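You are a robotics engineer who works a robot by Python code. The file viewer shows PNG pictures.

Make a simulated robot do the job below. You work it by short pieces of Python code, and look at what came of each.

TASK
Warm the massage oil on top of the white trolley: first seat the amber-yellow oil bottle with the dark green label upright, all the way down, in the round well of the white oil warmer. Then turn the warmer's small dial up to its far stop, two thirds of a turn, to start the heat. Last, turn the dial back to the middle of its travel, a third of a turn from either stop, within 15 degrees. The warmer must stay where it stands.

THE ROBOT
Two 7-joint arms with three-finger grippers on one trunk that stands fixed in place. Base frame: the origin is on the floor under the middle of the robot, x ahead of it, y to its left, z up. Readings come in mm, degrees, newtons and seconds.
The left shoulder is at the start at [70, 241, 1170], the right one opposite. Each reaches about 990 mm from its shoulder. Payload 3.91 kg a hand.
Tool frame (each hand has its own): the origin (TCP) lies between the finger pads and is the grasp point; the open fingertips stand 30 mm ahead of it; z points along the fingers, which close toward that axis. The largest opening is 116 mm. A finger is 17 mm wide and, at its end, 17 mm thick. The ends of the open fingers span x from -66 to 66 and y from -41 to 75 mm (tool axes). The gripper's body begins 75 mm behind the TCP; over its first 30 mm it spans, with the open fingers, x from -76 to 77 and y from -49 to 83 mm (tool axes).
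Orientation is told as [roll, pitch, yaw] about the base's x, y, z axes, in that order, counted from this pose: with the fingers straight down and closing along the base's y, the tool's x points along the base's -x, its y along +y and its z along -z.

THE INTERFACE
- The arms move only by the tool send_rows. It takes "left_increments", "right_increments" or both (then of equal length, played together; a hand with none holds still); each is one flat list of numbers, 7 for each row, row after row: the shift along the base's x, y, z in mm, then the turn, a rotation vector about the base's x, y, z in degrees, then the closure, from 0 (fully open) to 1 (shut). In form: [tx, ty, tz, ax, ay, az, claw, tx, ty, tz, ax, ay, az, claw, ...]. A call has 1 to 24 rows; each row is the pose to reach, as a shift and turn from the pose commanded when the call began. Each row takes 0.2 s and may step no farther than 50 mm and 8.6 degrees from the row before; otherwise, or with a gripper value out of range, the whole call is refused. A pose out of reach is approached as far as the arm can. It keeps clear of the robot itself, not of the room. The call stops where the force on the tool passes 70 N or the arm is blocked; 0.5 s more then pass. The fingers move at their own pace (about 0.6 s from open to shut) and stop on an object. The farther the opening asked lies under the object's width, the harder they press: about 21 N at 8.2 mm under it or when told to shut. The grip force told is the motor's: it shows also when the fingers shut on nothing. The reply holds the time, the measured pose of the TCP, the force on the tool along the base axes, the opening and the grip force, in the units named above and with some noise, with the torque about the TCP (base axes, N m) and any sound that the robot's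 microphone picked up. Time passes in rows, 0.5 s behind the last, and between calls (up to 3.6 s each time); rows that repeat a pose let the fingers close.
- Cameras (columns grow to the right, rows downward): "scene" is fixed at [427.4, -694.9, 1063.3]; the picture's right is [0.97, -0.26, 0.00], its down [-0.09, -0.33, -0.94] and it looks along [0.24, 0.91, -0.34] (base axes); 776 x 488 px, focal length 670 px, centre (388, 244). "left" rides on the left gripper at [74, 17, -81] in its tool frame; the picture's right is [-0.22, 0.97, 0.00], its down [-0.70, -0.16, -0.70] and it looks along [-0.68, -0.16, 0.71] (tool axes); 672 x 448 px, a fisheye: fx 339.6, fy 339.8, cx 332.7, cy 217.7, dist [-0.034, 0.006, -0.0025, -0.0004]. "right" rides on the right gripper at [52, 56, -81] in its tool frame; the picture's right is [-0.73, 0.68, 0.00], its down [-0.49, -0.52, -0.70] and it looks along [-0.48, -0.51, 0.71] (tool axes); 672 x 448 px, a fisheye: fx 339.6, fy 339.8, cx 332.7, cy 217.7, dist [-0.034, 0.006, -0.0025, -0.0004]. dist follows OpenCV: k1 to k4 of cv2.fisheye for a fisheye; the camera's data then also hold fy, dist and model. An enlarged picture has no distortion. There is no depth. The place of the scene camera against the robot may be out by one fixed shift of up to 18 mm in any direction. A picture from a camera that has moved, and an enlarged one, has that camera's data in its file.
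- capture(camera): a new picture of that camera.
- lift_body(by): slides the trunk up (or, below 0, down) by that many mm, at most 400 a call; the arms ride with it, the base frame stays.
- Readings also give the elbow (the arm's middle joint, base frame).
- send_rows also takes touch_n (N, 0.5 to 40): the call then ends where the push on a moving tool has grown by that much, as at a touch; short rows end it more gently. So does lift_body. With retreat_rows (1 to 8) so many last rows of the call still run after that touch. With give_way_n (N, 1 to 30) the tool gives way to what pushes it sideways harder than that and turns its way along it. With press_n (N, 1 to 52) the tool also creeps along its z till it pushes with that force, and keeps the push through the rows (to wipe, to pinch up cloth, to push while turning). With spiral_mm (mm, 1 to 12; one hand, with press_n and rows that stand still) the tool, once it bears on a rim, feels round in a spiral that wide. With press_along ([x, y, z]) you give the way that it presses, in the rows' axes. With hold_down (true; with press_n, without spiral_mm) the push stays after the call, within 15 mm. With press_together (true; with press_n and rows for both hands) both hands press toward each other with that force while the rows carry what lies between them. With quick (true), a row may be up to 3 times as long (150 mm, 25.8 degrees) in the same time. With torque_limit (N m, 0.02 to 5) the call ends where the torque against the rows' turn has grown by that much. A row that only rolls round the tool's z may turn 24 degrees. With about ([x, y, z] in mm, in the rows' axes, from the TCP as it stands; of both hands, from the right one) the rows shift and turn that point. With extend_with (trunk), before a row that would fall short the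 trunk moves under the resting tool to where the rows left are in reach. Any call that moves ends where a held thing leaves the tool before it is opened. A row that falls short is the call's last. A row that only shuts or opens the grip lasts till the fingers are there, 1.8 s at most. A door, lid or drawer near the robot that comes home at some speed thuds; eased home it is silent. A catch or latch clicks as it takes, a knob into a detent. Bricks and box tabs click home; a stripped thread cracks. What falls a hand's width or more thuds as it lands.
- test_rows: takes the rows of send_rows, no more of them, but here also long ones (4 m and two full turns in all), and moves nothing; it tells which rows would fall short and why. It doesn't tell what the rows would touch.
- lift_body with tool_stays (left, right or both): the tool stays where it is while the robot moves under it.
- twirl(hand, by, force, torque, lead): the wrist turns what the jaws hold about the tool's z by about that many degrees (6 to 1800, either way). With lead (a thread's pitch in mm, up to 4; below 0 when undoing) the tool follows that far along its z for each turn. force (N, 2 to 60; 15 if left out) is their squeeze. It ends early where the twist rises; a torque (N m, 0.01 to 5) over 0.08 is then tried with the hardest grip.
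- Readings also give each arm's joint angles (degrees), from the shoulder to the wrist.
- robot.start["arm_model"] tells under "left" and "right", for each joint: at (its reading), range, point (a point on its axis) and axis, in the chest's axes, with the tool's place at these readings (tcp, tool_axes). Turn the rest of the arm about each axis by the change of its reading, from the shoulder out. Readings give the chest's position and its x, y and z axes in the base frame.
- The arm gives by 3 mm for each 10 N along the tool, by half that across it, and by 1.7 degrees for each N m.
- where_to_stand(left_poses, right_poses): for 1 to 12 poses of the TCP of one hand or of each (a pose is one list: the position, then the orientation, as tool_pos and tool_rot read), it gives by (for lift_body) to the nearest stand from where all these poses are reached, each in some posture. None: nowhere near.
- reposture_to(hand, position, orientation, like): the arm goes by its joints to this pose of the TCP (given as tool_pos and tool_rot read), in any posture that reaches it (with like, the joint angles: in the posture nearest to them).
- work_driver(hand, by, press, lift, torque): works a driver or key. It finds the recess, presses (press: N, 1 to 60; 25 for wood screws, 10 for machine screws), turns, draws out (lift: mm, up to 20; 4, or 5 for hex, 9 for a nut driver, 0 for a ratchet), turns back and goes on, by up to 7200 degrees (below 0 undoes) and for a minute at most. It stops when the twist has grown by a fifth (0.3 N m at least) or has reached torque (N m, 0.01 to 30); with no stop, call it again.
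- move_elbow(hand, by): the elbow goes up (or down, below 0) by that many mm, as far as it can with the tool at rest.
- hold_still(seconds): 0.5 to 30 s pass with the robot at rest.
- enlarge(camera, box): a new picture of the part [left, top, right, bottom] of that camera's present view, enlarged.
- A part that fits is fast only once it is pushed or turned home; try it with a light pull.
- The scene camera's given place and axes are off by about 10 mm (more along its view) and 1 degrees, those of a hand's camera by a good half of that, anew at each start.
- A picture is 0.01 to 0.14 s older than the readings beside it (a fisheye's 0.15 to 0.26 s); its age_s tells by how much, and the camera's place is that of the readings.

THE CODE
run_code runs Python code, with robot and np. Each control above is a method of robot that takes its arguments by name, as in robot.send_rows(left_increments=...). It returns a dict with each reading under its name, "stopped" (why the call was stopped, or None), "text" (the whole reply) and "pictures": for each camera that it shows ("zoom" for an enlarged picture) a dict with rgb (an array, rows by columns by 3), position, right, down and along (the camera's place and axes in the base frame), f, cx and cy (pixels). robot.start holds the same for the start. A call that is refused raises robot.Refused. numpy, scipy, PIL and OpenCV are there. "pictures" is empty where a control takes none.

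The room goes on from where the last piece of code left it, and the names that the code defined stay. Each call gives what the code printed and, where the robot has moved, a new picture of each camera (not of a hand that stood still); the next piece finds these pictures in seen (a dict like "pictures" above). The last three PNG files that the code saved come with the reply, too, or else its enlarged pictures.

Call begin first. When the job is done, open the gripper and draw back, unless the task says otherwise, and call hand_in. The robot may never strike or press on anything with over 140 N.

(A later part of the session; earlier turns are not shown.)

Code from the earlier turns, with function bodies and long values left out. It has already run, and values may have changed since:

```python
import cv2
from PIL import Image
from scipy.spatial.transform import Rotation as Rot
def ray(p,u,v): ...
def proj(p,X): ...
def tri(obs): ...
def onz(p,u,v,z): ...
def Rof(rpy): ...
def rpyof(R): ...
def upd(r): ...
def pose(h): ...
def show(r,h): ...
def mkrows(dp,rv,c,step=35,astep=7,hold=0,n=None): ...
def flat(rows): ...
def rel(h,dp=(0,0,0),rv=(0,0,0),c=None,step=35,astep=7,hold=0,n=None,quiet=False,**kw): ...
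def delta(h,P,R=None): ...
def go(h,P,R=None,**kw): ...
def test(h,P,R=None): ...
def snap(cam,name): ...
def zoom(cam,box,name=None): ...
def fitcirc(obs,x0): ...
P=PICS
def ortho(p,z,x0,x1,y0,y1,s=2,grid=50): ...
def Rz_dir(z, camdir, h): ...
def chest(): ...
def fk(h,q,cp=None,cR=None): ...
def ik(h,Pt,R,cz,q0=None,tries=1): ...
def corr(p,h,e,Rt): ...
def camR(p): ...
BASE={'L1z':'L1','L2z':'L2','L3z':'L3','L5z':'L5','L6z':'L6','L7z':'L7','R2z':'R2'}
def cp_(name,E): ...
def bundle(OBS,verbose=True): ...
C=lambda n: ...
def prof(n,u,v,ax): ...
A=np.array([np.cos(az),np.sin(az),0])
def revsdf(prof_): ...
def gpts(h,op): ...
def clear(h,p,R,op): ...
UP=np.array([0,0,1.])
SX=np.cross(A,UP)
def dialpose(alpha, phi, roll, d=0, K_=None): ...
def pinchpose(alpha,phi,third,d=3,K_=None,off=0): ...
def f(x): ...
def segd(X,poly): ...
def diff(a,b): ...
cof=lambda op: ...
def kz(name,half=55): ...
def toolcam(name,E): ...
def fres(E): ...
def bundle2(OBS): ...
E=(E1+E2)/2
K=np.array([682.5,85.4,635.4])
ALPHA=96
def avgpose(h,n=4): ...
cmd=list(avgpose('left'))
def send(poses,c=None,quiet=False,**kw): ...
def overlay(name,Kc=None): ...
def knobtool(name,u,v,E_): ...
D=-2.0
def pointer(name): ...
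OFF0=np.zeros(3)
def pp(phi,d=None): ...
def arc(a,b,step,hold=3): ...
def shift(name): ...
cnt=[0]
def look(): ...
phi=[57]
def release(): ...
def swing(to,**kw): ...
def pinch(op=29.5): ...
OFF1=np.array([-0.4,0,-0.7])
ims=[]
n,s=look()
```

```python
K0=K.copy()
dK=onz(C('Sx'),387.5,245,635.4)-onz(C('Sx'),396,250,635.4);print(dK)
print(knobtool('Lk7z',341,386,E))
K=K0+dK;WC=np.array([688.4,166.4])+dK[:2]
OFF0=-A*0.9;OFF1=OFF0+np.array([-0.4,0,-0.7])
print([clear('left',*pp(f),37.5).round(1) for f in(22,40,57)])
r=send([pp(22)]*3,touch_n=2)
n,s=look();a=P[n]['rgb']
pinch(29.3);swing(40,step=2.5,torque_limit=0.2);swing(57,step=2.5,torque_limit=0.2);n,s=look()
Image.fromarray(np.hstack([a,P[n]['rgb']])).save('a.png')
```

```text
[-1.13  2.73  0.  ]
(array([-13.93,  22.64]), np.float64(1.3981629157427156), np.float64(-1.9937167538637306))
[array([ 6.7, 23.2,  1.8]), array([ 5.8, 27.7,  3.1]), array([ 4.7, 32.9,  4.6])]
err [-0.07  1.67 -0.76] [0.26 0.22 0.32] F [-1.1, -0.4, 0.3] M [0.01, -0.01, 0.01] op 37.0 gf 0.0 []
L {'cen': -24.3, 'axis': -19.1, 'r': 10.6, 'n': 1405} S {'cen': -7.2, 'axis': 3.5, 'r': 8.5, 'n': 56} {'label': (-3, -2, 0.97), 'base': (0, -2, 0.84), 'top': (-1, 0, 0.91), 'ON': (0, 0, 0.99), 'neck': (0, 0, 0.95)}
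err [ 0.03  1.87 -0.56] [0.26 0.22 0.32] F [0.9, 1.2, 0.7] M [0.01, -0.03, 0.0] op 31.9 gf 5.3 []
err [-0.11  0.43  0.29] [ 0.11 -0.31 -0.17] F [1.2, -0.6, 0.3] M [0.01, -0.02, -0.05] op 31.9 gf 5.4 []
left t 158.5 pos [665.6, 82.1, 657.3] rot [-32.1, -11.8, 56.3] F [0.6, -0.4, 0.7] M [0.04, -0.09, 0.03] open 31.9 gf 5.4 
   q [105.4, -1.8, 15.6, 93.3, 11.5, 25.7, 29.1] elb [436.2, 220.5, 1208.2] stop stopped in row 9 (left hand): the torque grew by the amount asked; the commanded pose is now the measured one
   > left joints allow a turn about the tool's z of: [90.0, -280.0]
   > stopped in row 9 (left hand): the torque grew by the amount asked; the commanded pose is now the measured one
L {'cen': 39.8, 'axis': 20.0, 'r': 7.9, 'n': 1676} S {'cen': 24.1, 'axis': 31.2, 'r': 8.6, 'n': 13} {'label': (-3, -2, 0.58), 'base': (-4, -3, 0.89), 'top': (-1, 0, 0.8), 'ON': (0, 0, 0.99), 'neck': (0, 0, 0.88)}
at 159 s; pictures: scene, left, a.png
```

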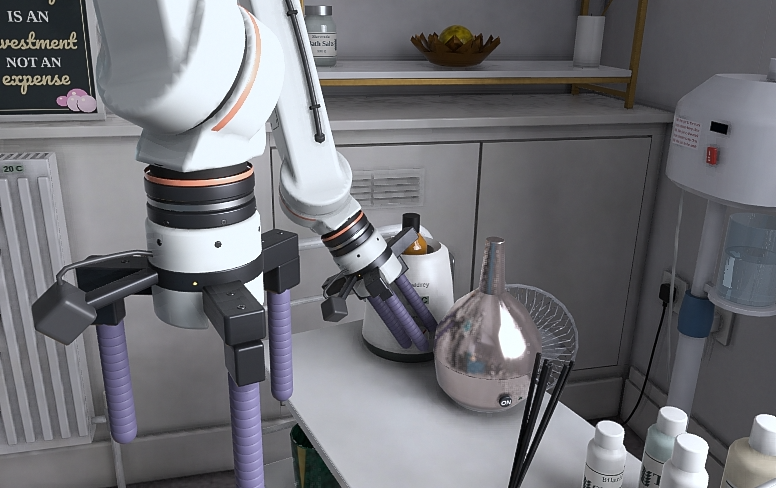

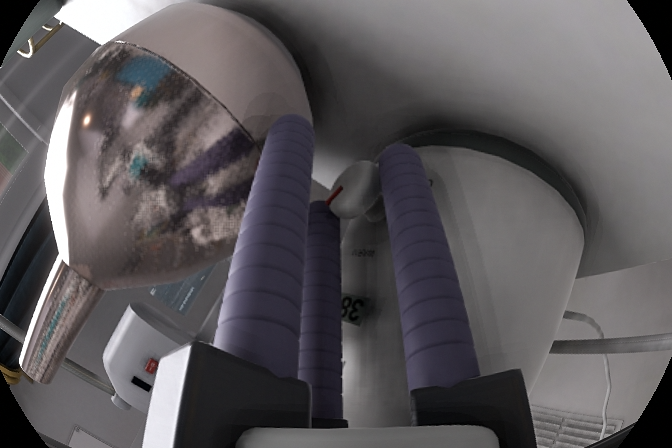

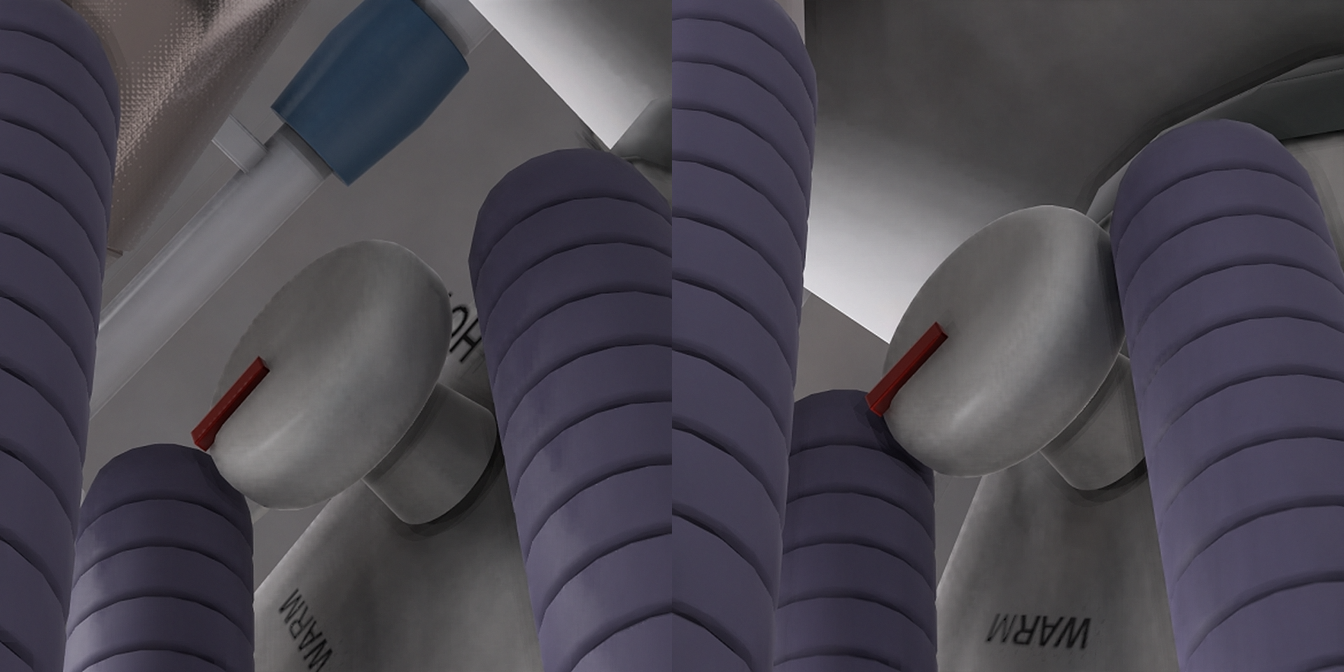

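```python
print(cmd[0]-pp(57)[0],np.degrees(Rot.from_matrix(cmd[1]@pp(57)[1].T).as_rotvec()))
cmd[:]=pp(57)
def look2():
    n,s=look();zoom('scene',[370,295,470,375],s+'x');BASE[s+'x']='S';print('   Sx',pointer(s+'x'));return n,s+'x'
release();swing(22,step=4);n,s=look2();a=P[n]['rgb'];Image.fromarray(P[s]['rgb']).save('b.png')
pinch(29.3);swing(40,step=2.5,torque_limit=0.3);swing(57,step=2.5,torque_limit=0.3);n,s=look()
Image.fromarray(np.hstack([a,P[n]['rgb']])).save('a.png')
release();swing(22,step=4);n,s=look2();Image.fromarray(P[s]['rgb']).save('c.png')
```

```text
[-1.15  1.74  1.91] [ 0.19 -0.57  0.07]
err [-1.35  1.74  1.91] [ 0.16 -0.44  0.1 ] F [-0.5, 0.0, -0.3] M [0.02, -0.03, 0.01] op 37.3 gf 0.1 []
err [-1.67  0.77  0.94] [-0.02 -0.45 -0.12] F [-0.3, -0.4, -0.4] M [-0.01, 0.04, -0.02] op 37.3 gf 0.1 []
L {'cen': 26.9, 'axis': 27.8, 'r': 8.0, 'n': 1277} S {'cen': 22.1, 'axis': 37.4, 'r': 6.9, 'n': 57} {'label': (-3, -2, 0.85), 'base': (0, -2, 0.85), 'top': (-1, 0, 0.92), 'ON': (0, 0, 1.0), 'neck': (0, 0, 0.96)}
   Sx {'cen': 23.8, 'axis': 36.3, 'r': 6.8, 'n': 448}
err [-1.37  0.87  1.24] [ 0.07 -0.49 -0.02] F [1.3, 1.1, 3.3] M [0.0, -0.08, 0.0] op 31.3 gf 5.5 []
err [-1.11  0.83  1.19] [ 0.01 -0.47 -0.14] F [-1.1, 0.7, 0.8] M [0.01, 0.05, -0.02] op 31.5 gf 5.6 []
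err [-1.35  0.04  0.91] [-0.01 -0.68 -0.16] F [-0.3, 0.2, 3.7] M [0.1, -0.08, 0.03] op 31.5 gf 6.5 []
L {'cen': 43.5, 'axis': 72.2, 'r': 6.5, 'n': 1289} S None {'label': (-3, -2, 0.59), 'base': (-1, -2, 0.89), 'top': (-1, 0, 0.78), 'ON': (0, 0, 1.0), 'neck': (0, 0, 0.89)}
err [-1.15 -0.36  0.61] [-0.01 -0.68 -0.16] F [-1.1, 0.5, 0.3] M [0.02, -0.05, 0.03] op 37.4 gf 0.0 []
err [-0.07  1.97  0.64] [ 0.23 -0.36 -0.14] F [0.4, 0.0, -0.3] M [-0.03, 0.0, 0.02] op 37.4 gf 0.1 []
L {'cen': 70.2, 'axis': 74.2, 'r': 10.6, 'n': 1022} S {'cen': 63.8, 'axis': 72.7, 'r': 5.4, 'n': 38} {'label': (-3, -2, 0.88), 'base': (0, -2, 0.86), 'top': (-1, 0, 0.92), 'ON': (0, 0, 0.99), 'neck': (0, 0, 0.96)}
   Sx {'cen': 67.3, 'axis': 72.0, 'r': 5.9, 'n': 421}
at 172 s; pictures: scene, left, b.png, a.png, c.png
```

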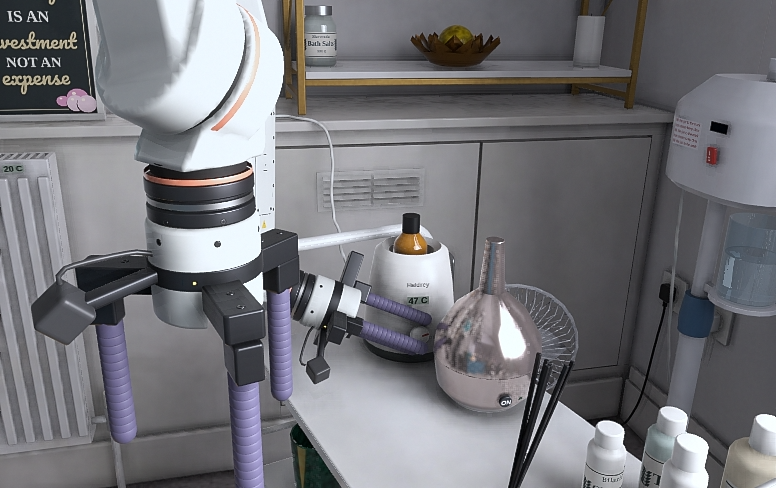

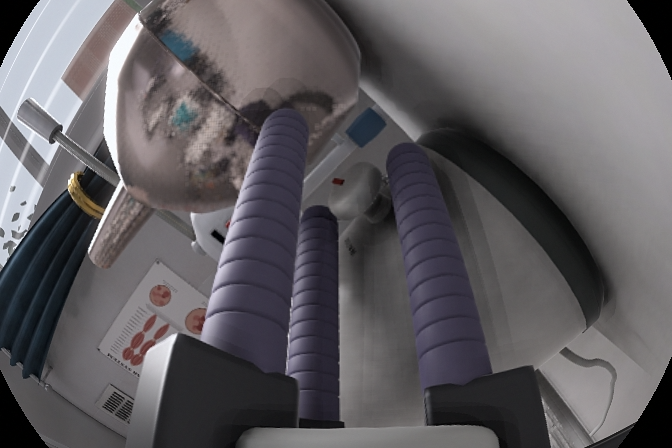

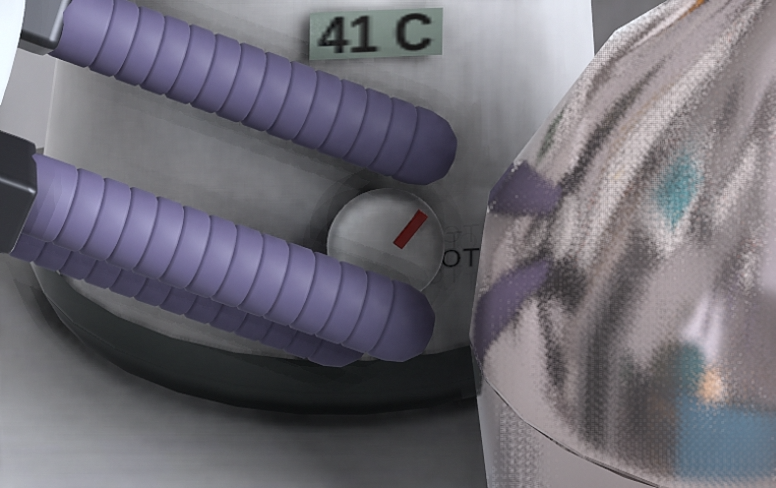

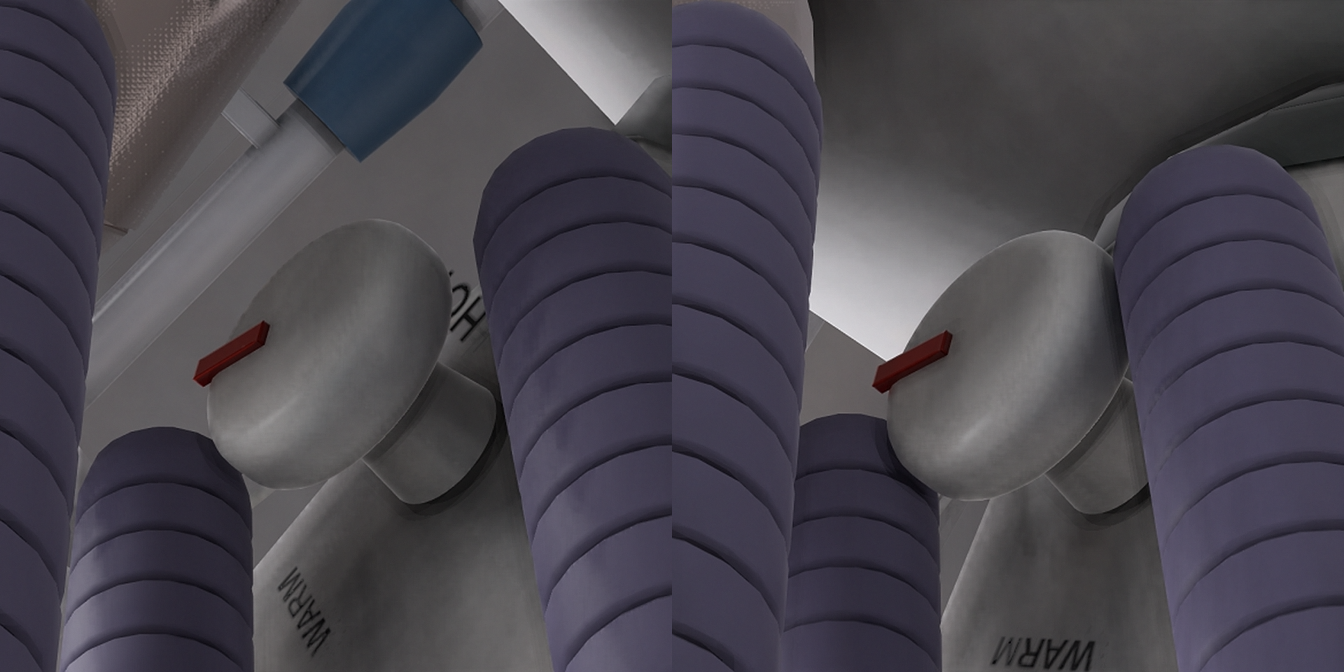

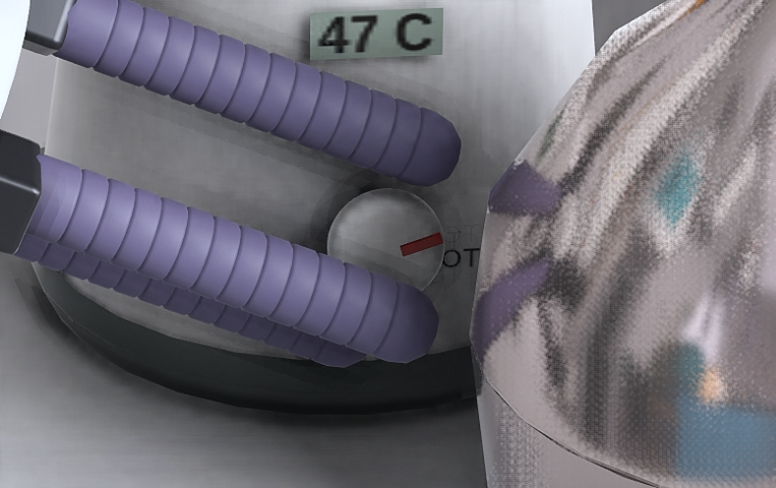

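```python
OFF0=OFF0+[0.2,0,0.3];OFF1=OFF1+[0.2,0,0.4]
send([pp(22)]*2)
pinch(29.3);swing(40,step=2.5,torque_limit=0.3);swing(56,step=2.5,torque_limit=0.3);n,s=look()
release();swing(22,step=4);n2,s=look2();Image.fromarray(P[s]['rgb']).save('c.png')
Image.fromarray(np.hstack([P[n]['rgb'],P[n2]['rgb']])).save('a.png')
```

```text
err [-0.47  1.97  0.44] [ 0.23 -0.36 -0.14] F [-1.4, 0.2, 0.1] M [-0.01, -0.03, 0.02] op 37.4 gf 0.1 []
err [0.03 1.57 0.64] [ 0.09 -0.69 -0.11] F [0.6, -0.8, -0.4] M [-0.07, 0.06, -0.04] op 31.6 gf 4.5 []
err [-1.51  0.53 -0.26] [-0.13 -0.93 -0.2 ] F [0.7, -0.5, 0.9] M [0.04, -0.01, -0.03] op 31.6 gf 6.5 []
err [ 0.09  1.31 -0.37] [ 0.01 -0.34  0.11] F [-0.1, 0.0, -3.4] M [-0.02, 0.06, -0.02] op 31.6 gf 6.5 []
L {'cen': 103.7, 'axis': 108.3, 'r': 6.1, 'n': 1210} S None {'label': (-4, -2, 0.64), 'base': (-2, -3, 0.89), 'top': (-1, 0, 0.76), 'ON': (0, 0, 1.0), 'neck': (0, 0, 0.9)}
err [-0.61 -0.29  1.33] [-0.18 -0.8   0.01] F [-0.2, -0.4, 0.1] M [0.02, 0.02, 0.01] op 37.5 gf 0.1 []
err [-1.07  0.37  0.84] [-0.21 -0.37  0.08] F [-0.4, -0.4, -0.3] M [0.02, -0.02, -0.02] op 37.5 gf 0.1 []
L {'cen': 99.8, 'axis': 104.0, 'r': 4.4, 'n': 1184} S {'cen': 104.6, 'axis': 107.9, 'r': 5.4, 'n': 38} {'label': (-4, -2, 0.82), 'base': (-1, -3, 0.85), 'top': (-1, 0, 0.89), 'ON': (0, 0, 0.99), 'neck': (0, 0, 0.96)}
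   Sx {'cen': 107.1, 'axis': 107.8, 'r': 5.6, 'n': 414}
at 182 s; pictures: scene, c.png, a.png
```

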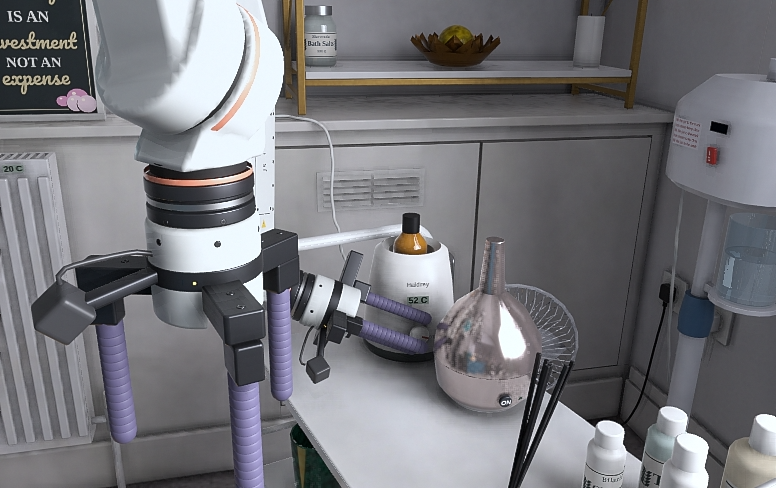

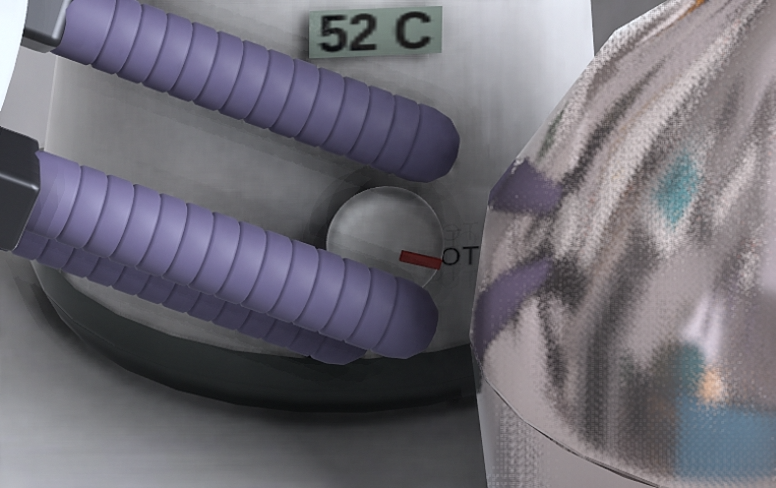

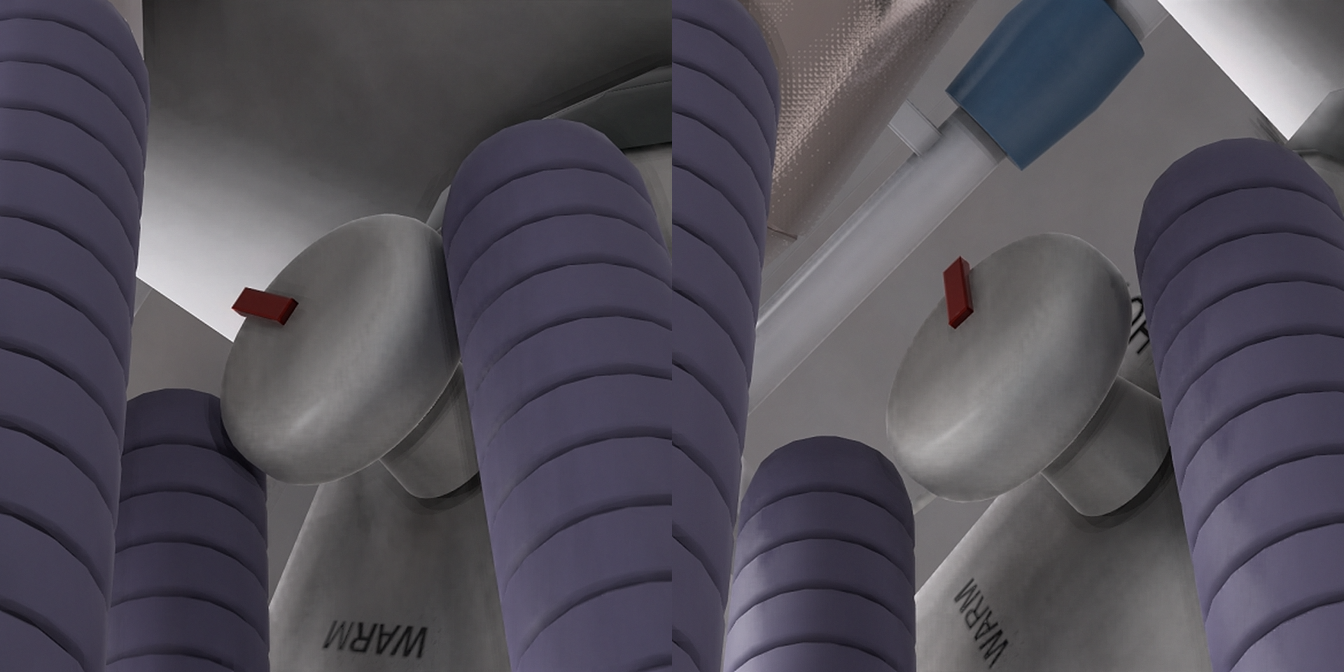

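```python
OFF0=OFF0+[0,0.3,-0.2];OFF1=OFF1+[0,0.3,-0.4]
send([pp(22)]*2)
pinch(29.3);ims=[]
for f in(30,34,38,42):
    r=swing(f,step=1.3,torque_limit=0.3)
    r=upd(robot.hold_still(seconds=0.6));p,R=pose('left')
    Mk=np.array(r['left_moment'])+np.cross((p-K)/1000,r['left_ft_force'])
    print(f,'torque about axis',round(float(Mk@A),3),r['left_ft_force'])
    n,s=look();ims.append(P[n]['rgb'])
Image.fromarray(np.vstack([np.hstack(ims[:2]),np.hstack(ims[2:])])).resize((1000,1000)).save('a.png')
Image.fromarray(zoom('scene',[370,295,470,375])['rgb']).save('c.png')
```

```text
err [-1.17 -0.03  0.93] [-0.21 -0.37  0.08] F [-0.1, -0.4, -0.6] M [-0.02, 0.01, -0.03] op 37.5 gf 0.1 []
err [-1.47 -0.03  0.53] [-0.08 -0.33 -0.08] F [-0.3, -0.4, -0.4] M [0.02, 0.03, -0.04] op 31.3 gf 6.3 []
err [-1.97  1.01 -1.07] [ 0.18 -0.96 -0.16] F [0.0, 0.0, -0.1] M [0.1, 0.05, -0.08] op 31.3 gf 5.3 []
30 torque about axis 0.014 [-0.3, -0.6, -0.8]
L {'cen': 132.2, 'axis': 110.1, 'r': 3.4, 'n': 1202} S {'cen': 115.0, 'axis': 116.8, 'r': 4.8, 'n': 24} {'label': (-3, -2, 0.88), 'base': (-1, -3, 0.79), 'top': (-1, 0, 0.89), 'ON': (0, 0, 1.0), 'neck': (0, 0, 0.94)}
err [-0.44  0.79  1.16] [ 0.26 -0.72  0.07] F [0.0, 0.2, 0.6] M [0.08, 0.01, -0.06] op 31.6 gf 5.9 []
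34 torque about axis 0.005 [0.3, 0.8, 0.2]
L {'cen': 112.3, 'axis': 113.8, 'r': 5.6, 'n': 1244} S {'cen': 120.7, 'axis': 114.7, 'r': 4.3, 'n': 12} {'label': (-3, -2, 0.88), 'base': (-1, -3, 0.78), 'top': (-1, 0, 0.89), 'ON': (0, 0, 1.0), 'neck': (0, 0, 0.95)}
left t 190.6 pos [661.0, 84.2, 651.1] rot [-50.2, -20.1, 61.2] F [2.0, 2.4, 1.4] M [0.0, -0.06, 0.02] open 29.9 gf 2.1 
   q [97.8, 2.4, 18.2, 96.9, -13.7, 58.6, 25.5] elb [439.5, 247.5, 1158.0] stop stopped in row 7 (left hand): the held thing left the tool; the commanded pose is now the measured one
   > left joints allow a turn about the tool's z of: [230.0, -270.0]
   > stopped in row 7 (left hand): the held thing left the tool; the commanded pose is now the measured one
38 torque about axis -0.018 [1.0, 1.3, -0.5]
L {'cen': 106.7, 'axis': 117.0, 'r': 12.3, 'n': 956} S None {'label': (-3, 0, 0.87), 'base': (0, 0, 0.81), 'top': (0, 0, 0.99), 'ON': (0, 0, 1.0), 'neck': (0, 0, 0.93)}
err [-1.85 -1.11 -0.16] [ 0.14 -0.13  0.3 ] F [-1.4, 0.5, -0.9] M [-0.03, 0.04, 0.02] op 29.3 gf 1.0 []
42 torque about axis 0.006 [-0.1, 1.0, -0.8]
L {'cen': 107.5, 'axis': -163.9, 'r': 16.5, 'n': 106} S None {'label': (-3, 3, 0.77), 'base': (1, 3, 0.84), 'top': (2, 2, 0.99), 'ON': (0, 0, 0.99), 'neck': (0, 0, 0.92)}
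at 193 s; pictures: scene, left, a.png, c.png
```

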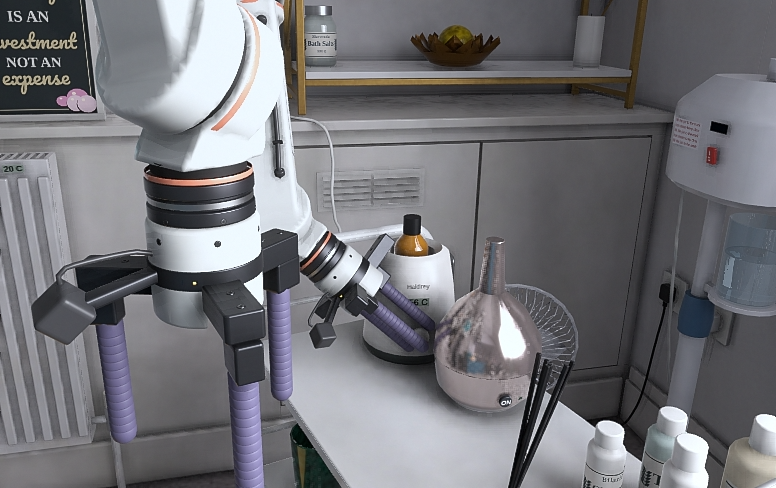

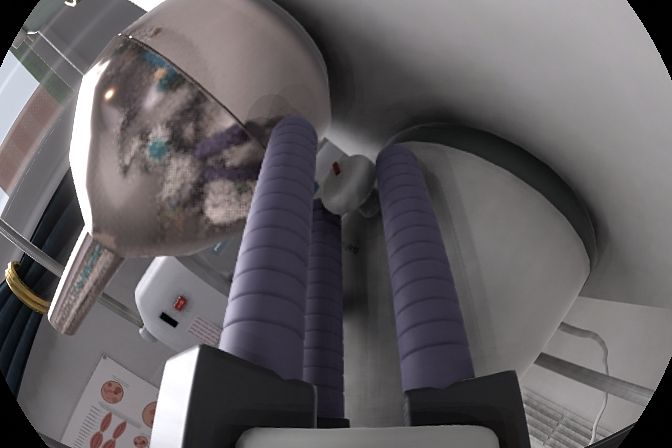

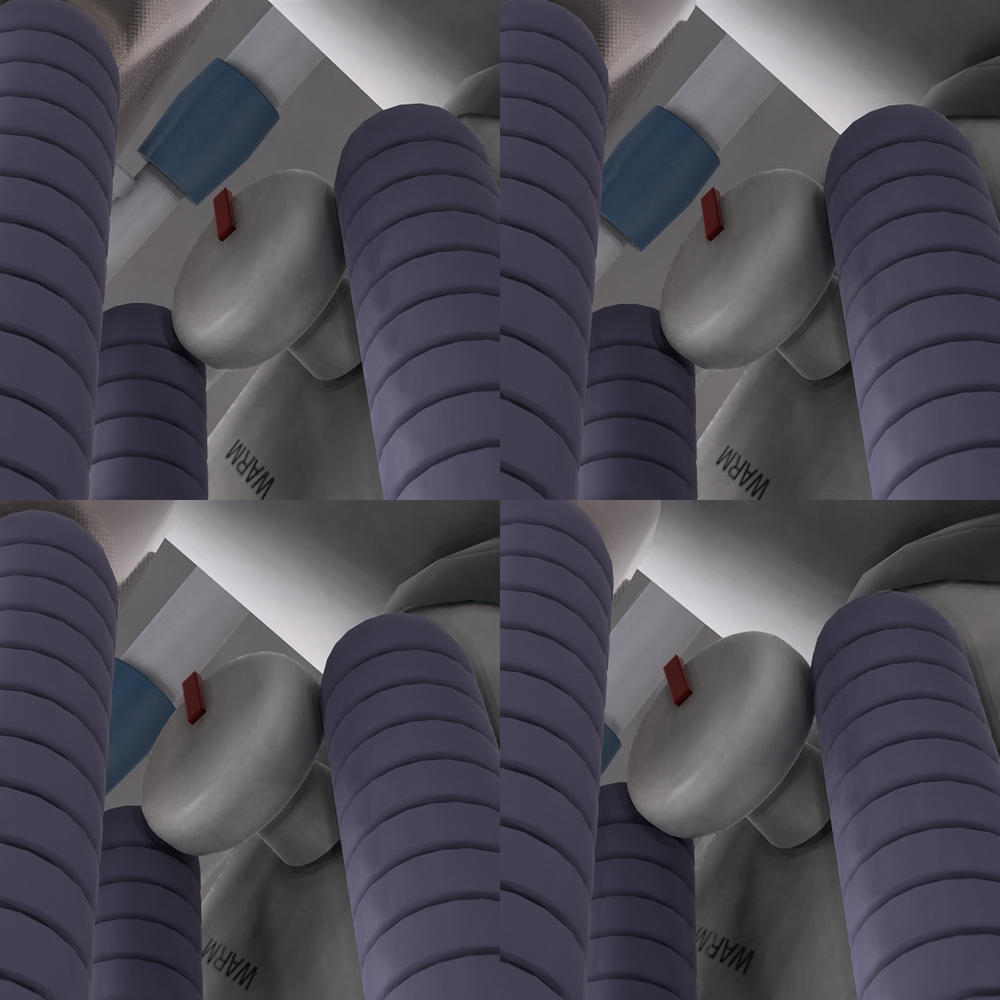

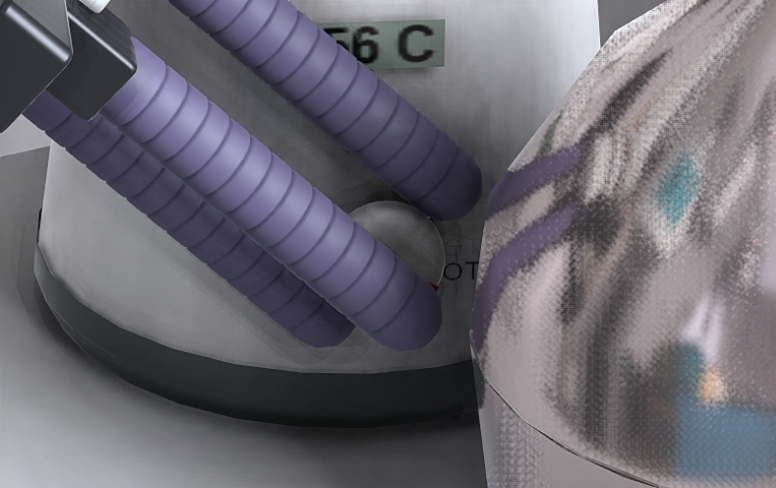

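```python
p,R=pp(42)
r=send([(p+A*1.0,R)]*4,c=cof(37.5))
r=send([(p+A*1.0-R[:,2]*dd,R) for dd in(3,6,10,15,20,25,30,35,35,35,35)])
n,s=look2()
Image.fromarray(P[n]['rgb']).save('a.png');Image.fromarray(P[s]['rgb']).save('c.png')
Image.fromarray(zoom('right',[425,280,495,350],'Rx1')['rgb']).save('b.png');BASE['Rx1']='R2';print(n,s,pointer('Rx1'))
```

```text
err [-1.06 -1.12  0.34] [ 0.18 -0.04  0.33] F [-0.2, 0.2, 0.4] M [0.01, -0.03, 0.0] op 37.0 gf 0.0 []
err [-1.04 -1.45 -0.85] [ 0.18 -0.04  0.33] F [0.3, 0.4, 0.3] M [-0.03, 0.01, 0.01] op 37.0 gf 0.1 []
L None S {'cen': 146.5, 'axis': 122.6, 'r': 8.2, 'n': 61} {'label': (-3, 3, 0.76), 'base': (1, 3, 0.95), 'top': (2, 2, 0.99), 'ON': (0, 0, 1.0), 'neck': (0, 0, 0.95)}
   Sx {'cen': 145.8, 'axis': 122.6, 'r': 8.6, 'n': 443}
Lk19z Sk19x {'cen': 146.6, 'axis': 121.3, 'r': 4.2, 'n': 497}
at 197 s; pictures: scene, left, a.png, c.png, b.png
```

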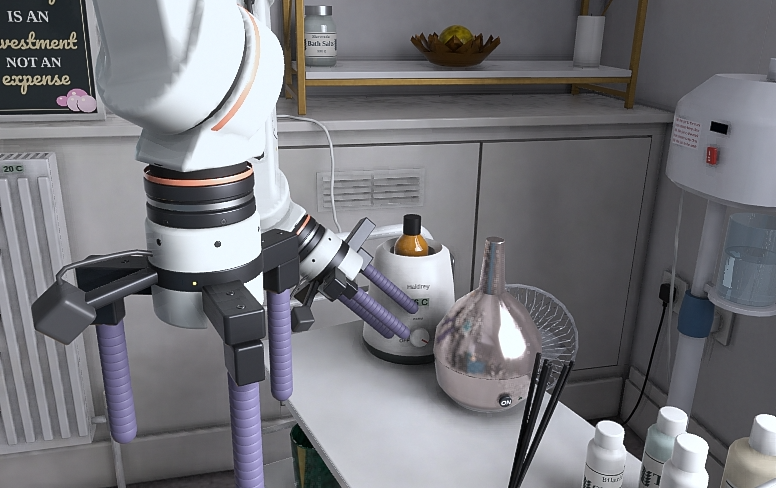

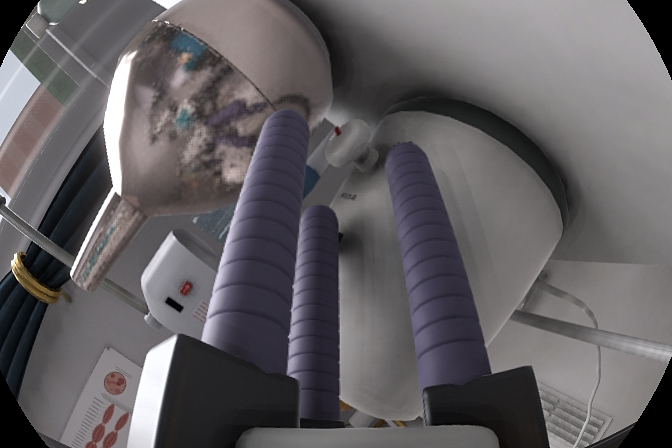

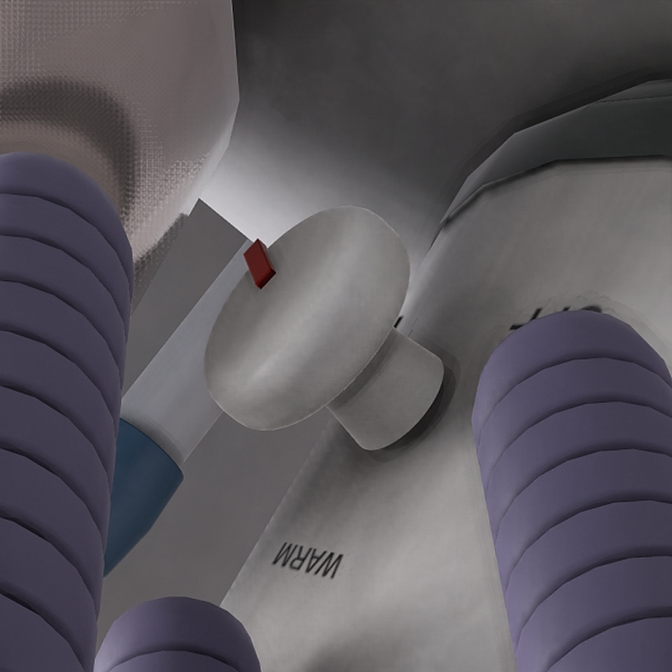

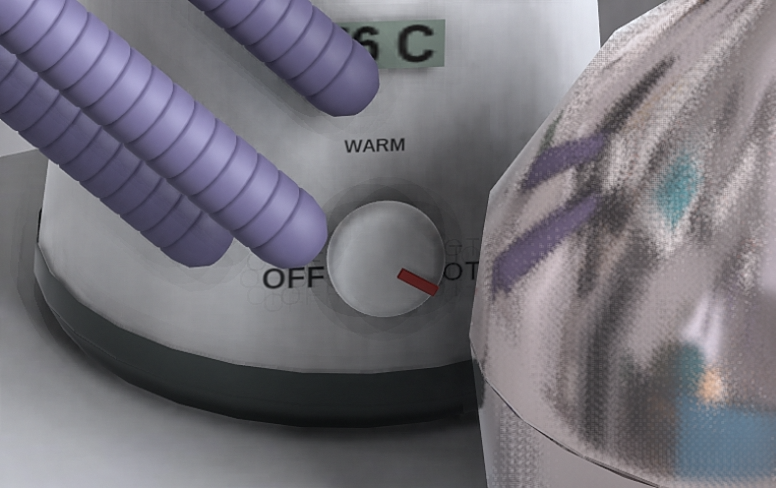

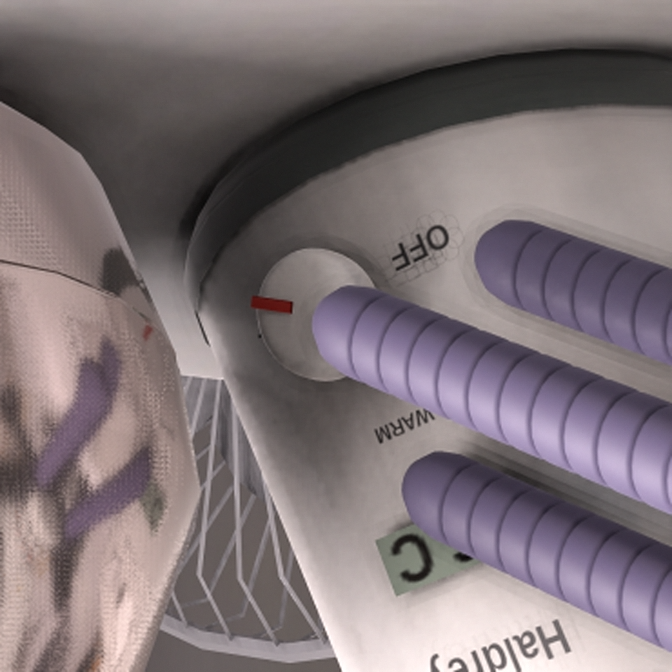

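```python
def subshift(name,box,ref='Sv2'):
    a=cv2.cvtColor(P[ref]['rgb'],cv2.COLOR_RGB2GRAY).astype(np.float32);b=cv2.cvtColor(P[name]['rgb'],cv2.COLOR_RGB2GRAY).astype(np.float32)
    x0,y0,x1,y1=box;m=14;Y0=max(0,y0-m)
    res=cv2.matchTemplate(b[Y0:y1+m,x0-m:x1+m],a[y0:y1,x0:x1],cv2.TM_CCOEFF_NORMED)
    _,mx,_,(i,j)=cv2.minMaxLoc(res)
    pk=lambda l,c,r:0.5*(l-r)/(l-2*c+r)
    return np.array([i-m+pk(*res[j,i-1:i+2]),j+Y0-y0+pk(*res[j-1:j+2,i])])
def wshift(name):
    s=subshift(name,(160,20,275,80));return onz(C('Sv'),180+s[0],50+s[1],740)-onz(C('Sv'),180,50,740)
print('warmer centre shift',wshift('Sk19'))
dK=onz(C('Sx'),386.5,259,635.4)-onz(C('Sx'),396,250,635.4);print('knob shift',dK)
Kn=K0+dK;print(Kn,tri([(C('Sk19x'),386.5,259),(C('Lk19z'),307.5,318.5),(C('Rx1'),321,315)]))
Wn=np.array([688.4,166.4])+wshift('Sk19')[:2]
print('yaw',np.degrees(np.arctan2(*(Kn[:2]-Wn)[::-1])),np.degrees(np.arctan2(*(K0[:2]-[688.4,166.4])[::-1])))
```

```text
warmer centre shift [-0.04 -3.8   0.  ]
knob shift [-3.33 -3.57  0.  ]
[679.17  81.83 635.4 ] (array([676.22,  83.09, 636.17]), array([2.4 , 1.51, 3.61]))
yaw -96.49456818097109 -94.16603891087816
at 197 s; pictures: none, as the robot has not moved
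```

```python
print('ref creep-in',knobtool('L19z',324,353,E)[0],'ref neutral',knobtool('Lk8z',329,375,E)[0],'ref pull-out',knobtool('Lk14z',337,367,E)[0])
def setaxis(deg):
    global A,SX
    A=np.array([np.cos(np.radians(deg)),np.sin(np.radians(deg)),0]);SX=np.cross(A,UP)
setaxis(-97.4);K=Kn.copy();WC=Wn.copy()
OFF0=np.array([0.6,1.0,0.3]);OFF1=OFF0+np.array([-0.4,0,-0.7])
print([clear('left',*pp(f),37).round(1) for f in(22,40,50,57)])
r=send([pp(42,d) for d in np.linspace(-36,D,14)]+[pp(42)]*3,touch_n=2);phi[0]=42
n,s=look2()
Image.fromarray(P[n]['rgb']).save('a.png');Image.fromarray(P[s]['rgb']).save('c.png')
Image.fromarray(zoom('right',[425,280,495,350])['rgb']).save('b.png');print(n,s)
```

```text
ref creep-in [-12.21  22.97] ref neutral [-10.31  23.7 ] ref pull-out [-12.98  25.85]
[array([ 6.9, 23.5,  1.8]), array([ 6. , 28.1,  3.2]), array([ 5.4, 31.1,  4. ]), array([ 4.9, 33.3,  4.6])]
err [-0.98 -1.43  0.38] [0.2  0.16 0.09] F [-0.6, -0.3, -0.2] M [0.0, -0.01, -0.04] op 37.0 gf 0.1 []
L {'cen': 116.4, 'axis': 118.9, 'r': 9.4, 'n': 1194} S {'cen': 124.3, 'axis': 121.0, 'r': 5.9, 'n': 40} {'label': (-3, 3, 0.77), 'base': (1, 3, 0.79), 'top': (2, 2, 0.99), 'ON': (0, 0, 0.99), 'neck': (0, 0, 0.91)}
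   Sx {'cen': 124.7, 'axis': 121.3, 'r': 6.2, 'n': 424}
Lk20z Sk20x
at 200 s; pictures: scene, left, a.png, c.png, b.png
```

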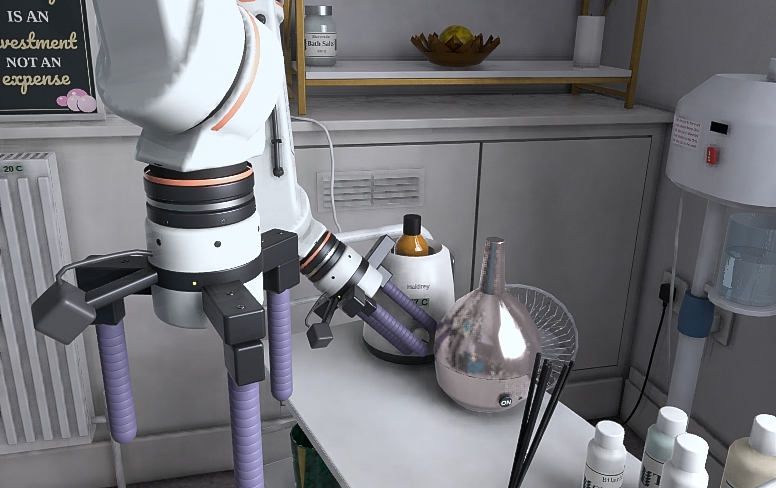

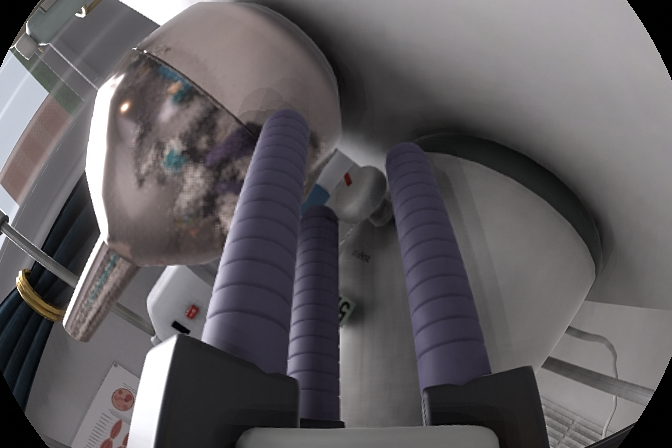

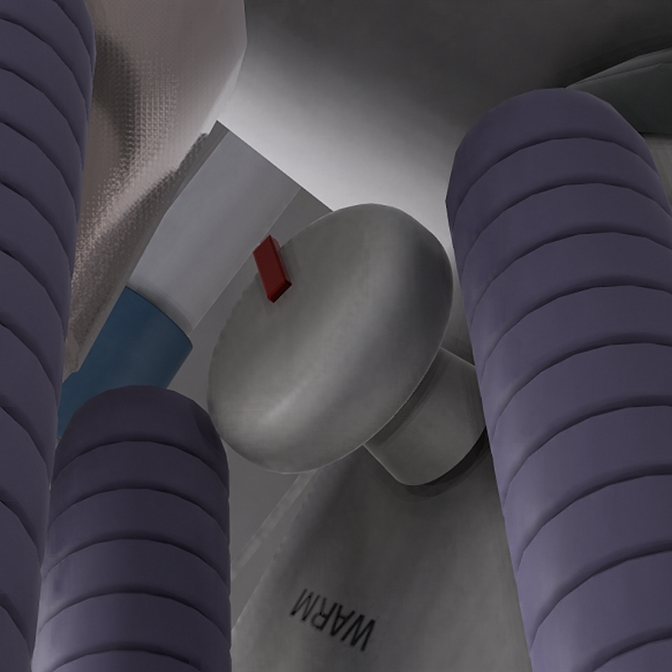

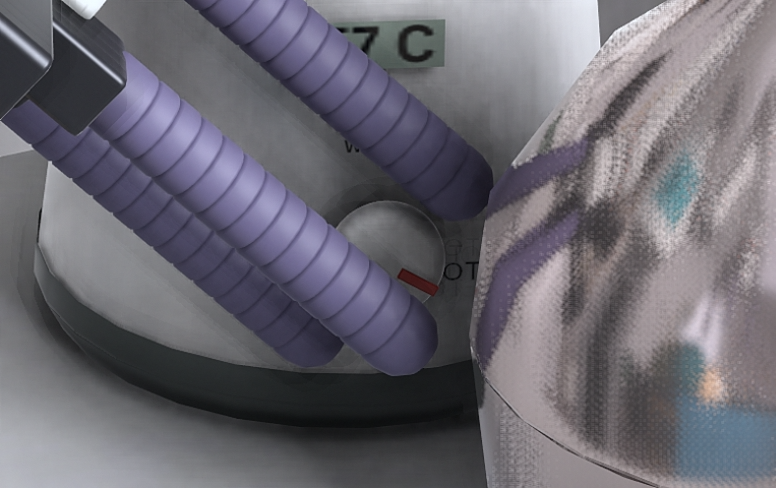

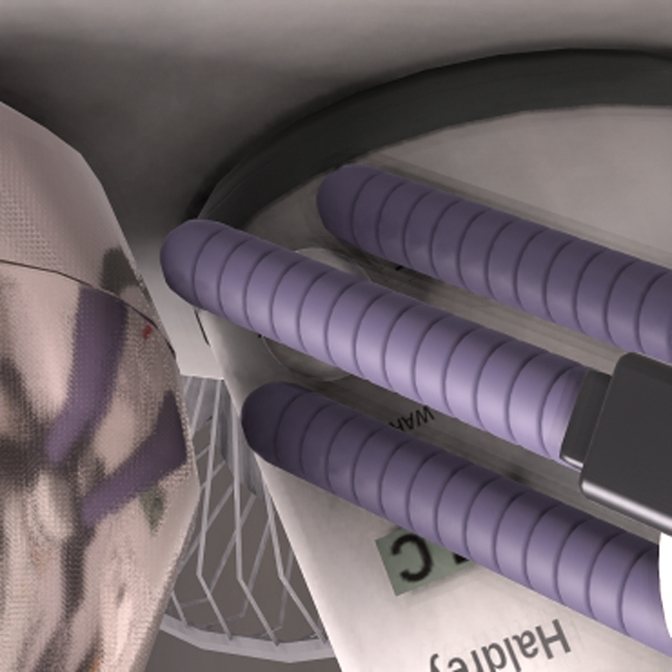

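```python
kt=knobtool('Lk20z',330.5,338.5,E)[0];print(kt)
adj=np.clip(-11.4-kt[0],-1,2)   # >0: go inward
OFF0=OFF0-A*adj;OFF1=OFF1-A*adj
swing(54,step=3)
pinch(29.3);n,s=look();a=P[n]['rgb']
Ka=K.copy();Kb=K+np.array([2.6,2.8,0]);poses=[]
for w in np.linspace(0,1,15)[1:]:
    K=Ka+(Kb-Ka)*w;setaxis(-97.4+1.8*w);poses.append(pp(54-31*w))
r=send(poses+[poses[-1]]*3);phi[0]=23
n,s=look();b=P[n]['rgb']
release();n,s=look2();print(wshift(s[:-1]),n,s)
Image.fromarray(np.hstack([a,b])).save('a.png');Image.fromarray(P[n]['rgb']).save('b.png');Image.fromarray(P[s]['rgb']).save('c.png')
```

```text
[-13.81  23.64]
err [ 0.3  -1.02 -0.92] [0.3  0.17 0.16] F [0.3, 0.2, -0.3] M [-0.02, -0.01, 0.0] op 37.0 gf 0.1 []
err [ 0.4  -1.32 -0.62] [0.3  0.17 0.16] F [0.7, 0.0, 1.8] M [-0.03, 0.02, 0.05] op 31.6 gf 5.5 []
L {'cen': 111.6, 'axis': 120.5, 'r': 8.1, 'n': 1151} S None {'label': (-3, 3, 0.69), 'base': (-2, 2, 0.87), 'top': (2, 2, 0.84), 'ON': (0, 0, 1.0), 'neck': (0, 0, 0.89)}
err [-0.85 -2.53  0.06] [-0.07  0.21  0.41] F [-0.1, -2.4, 0.7] M [0.03, -0.02, -0.05] op 31.6 gf 5.2 []
L {'cen': 61.8, 'axis': 91.1, 'r': 3.8, 'n': 1040} S {'cen': 79.1, 'axis': 91.8, 'r': 4.8, 'n': 25} {'label': (-1, 0, 0.95), 'base': (3, 0, 0.83), 'top': (2, 0, 0.99), 'ON': (0, 0, 1.0), 'neck': (0, 0, 0.95)}
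err [-1.55 -1.43  0.66] [-0.07  0.21  0.31] F [0.2, -0.6, 0.4] M [0.0, 0.01, -0.03] op 37.5 gf 0.0 []
L {'cen': 68.6, 'axis': 91.3, 'r': 4.3, 'n': 1062} S {'cen': 80.5, 'axis': 91.3, 'r': 5.0, 'n': 42} {'label': (-1, 0, 0.95), 'base': (3, 0, 0.84), 'top': (2, 0, 0.99), 'ON': (0, 0, 1.0), 'neck': (0, 0, 0.95)}
   Sx {'cen': 83.7, 'axis': 92.3, 'r': 5.4, 'n': 430}
[ 1.15 -0.16  0.  ] Lk23z Sk23x
at 208 s; pictures: scene, left, a.png, b.png, c.png
```

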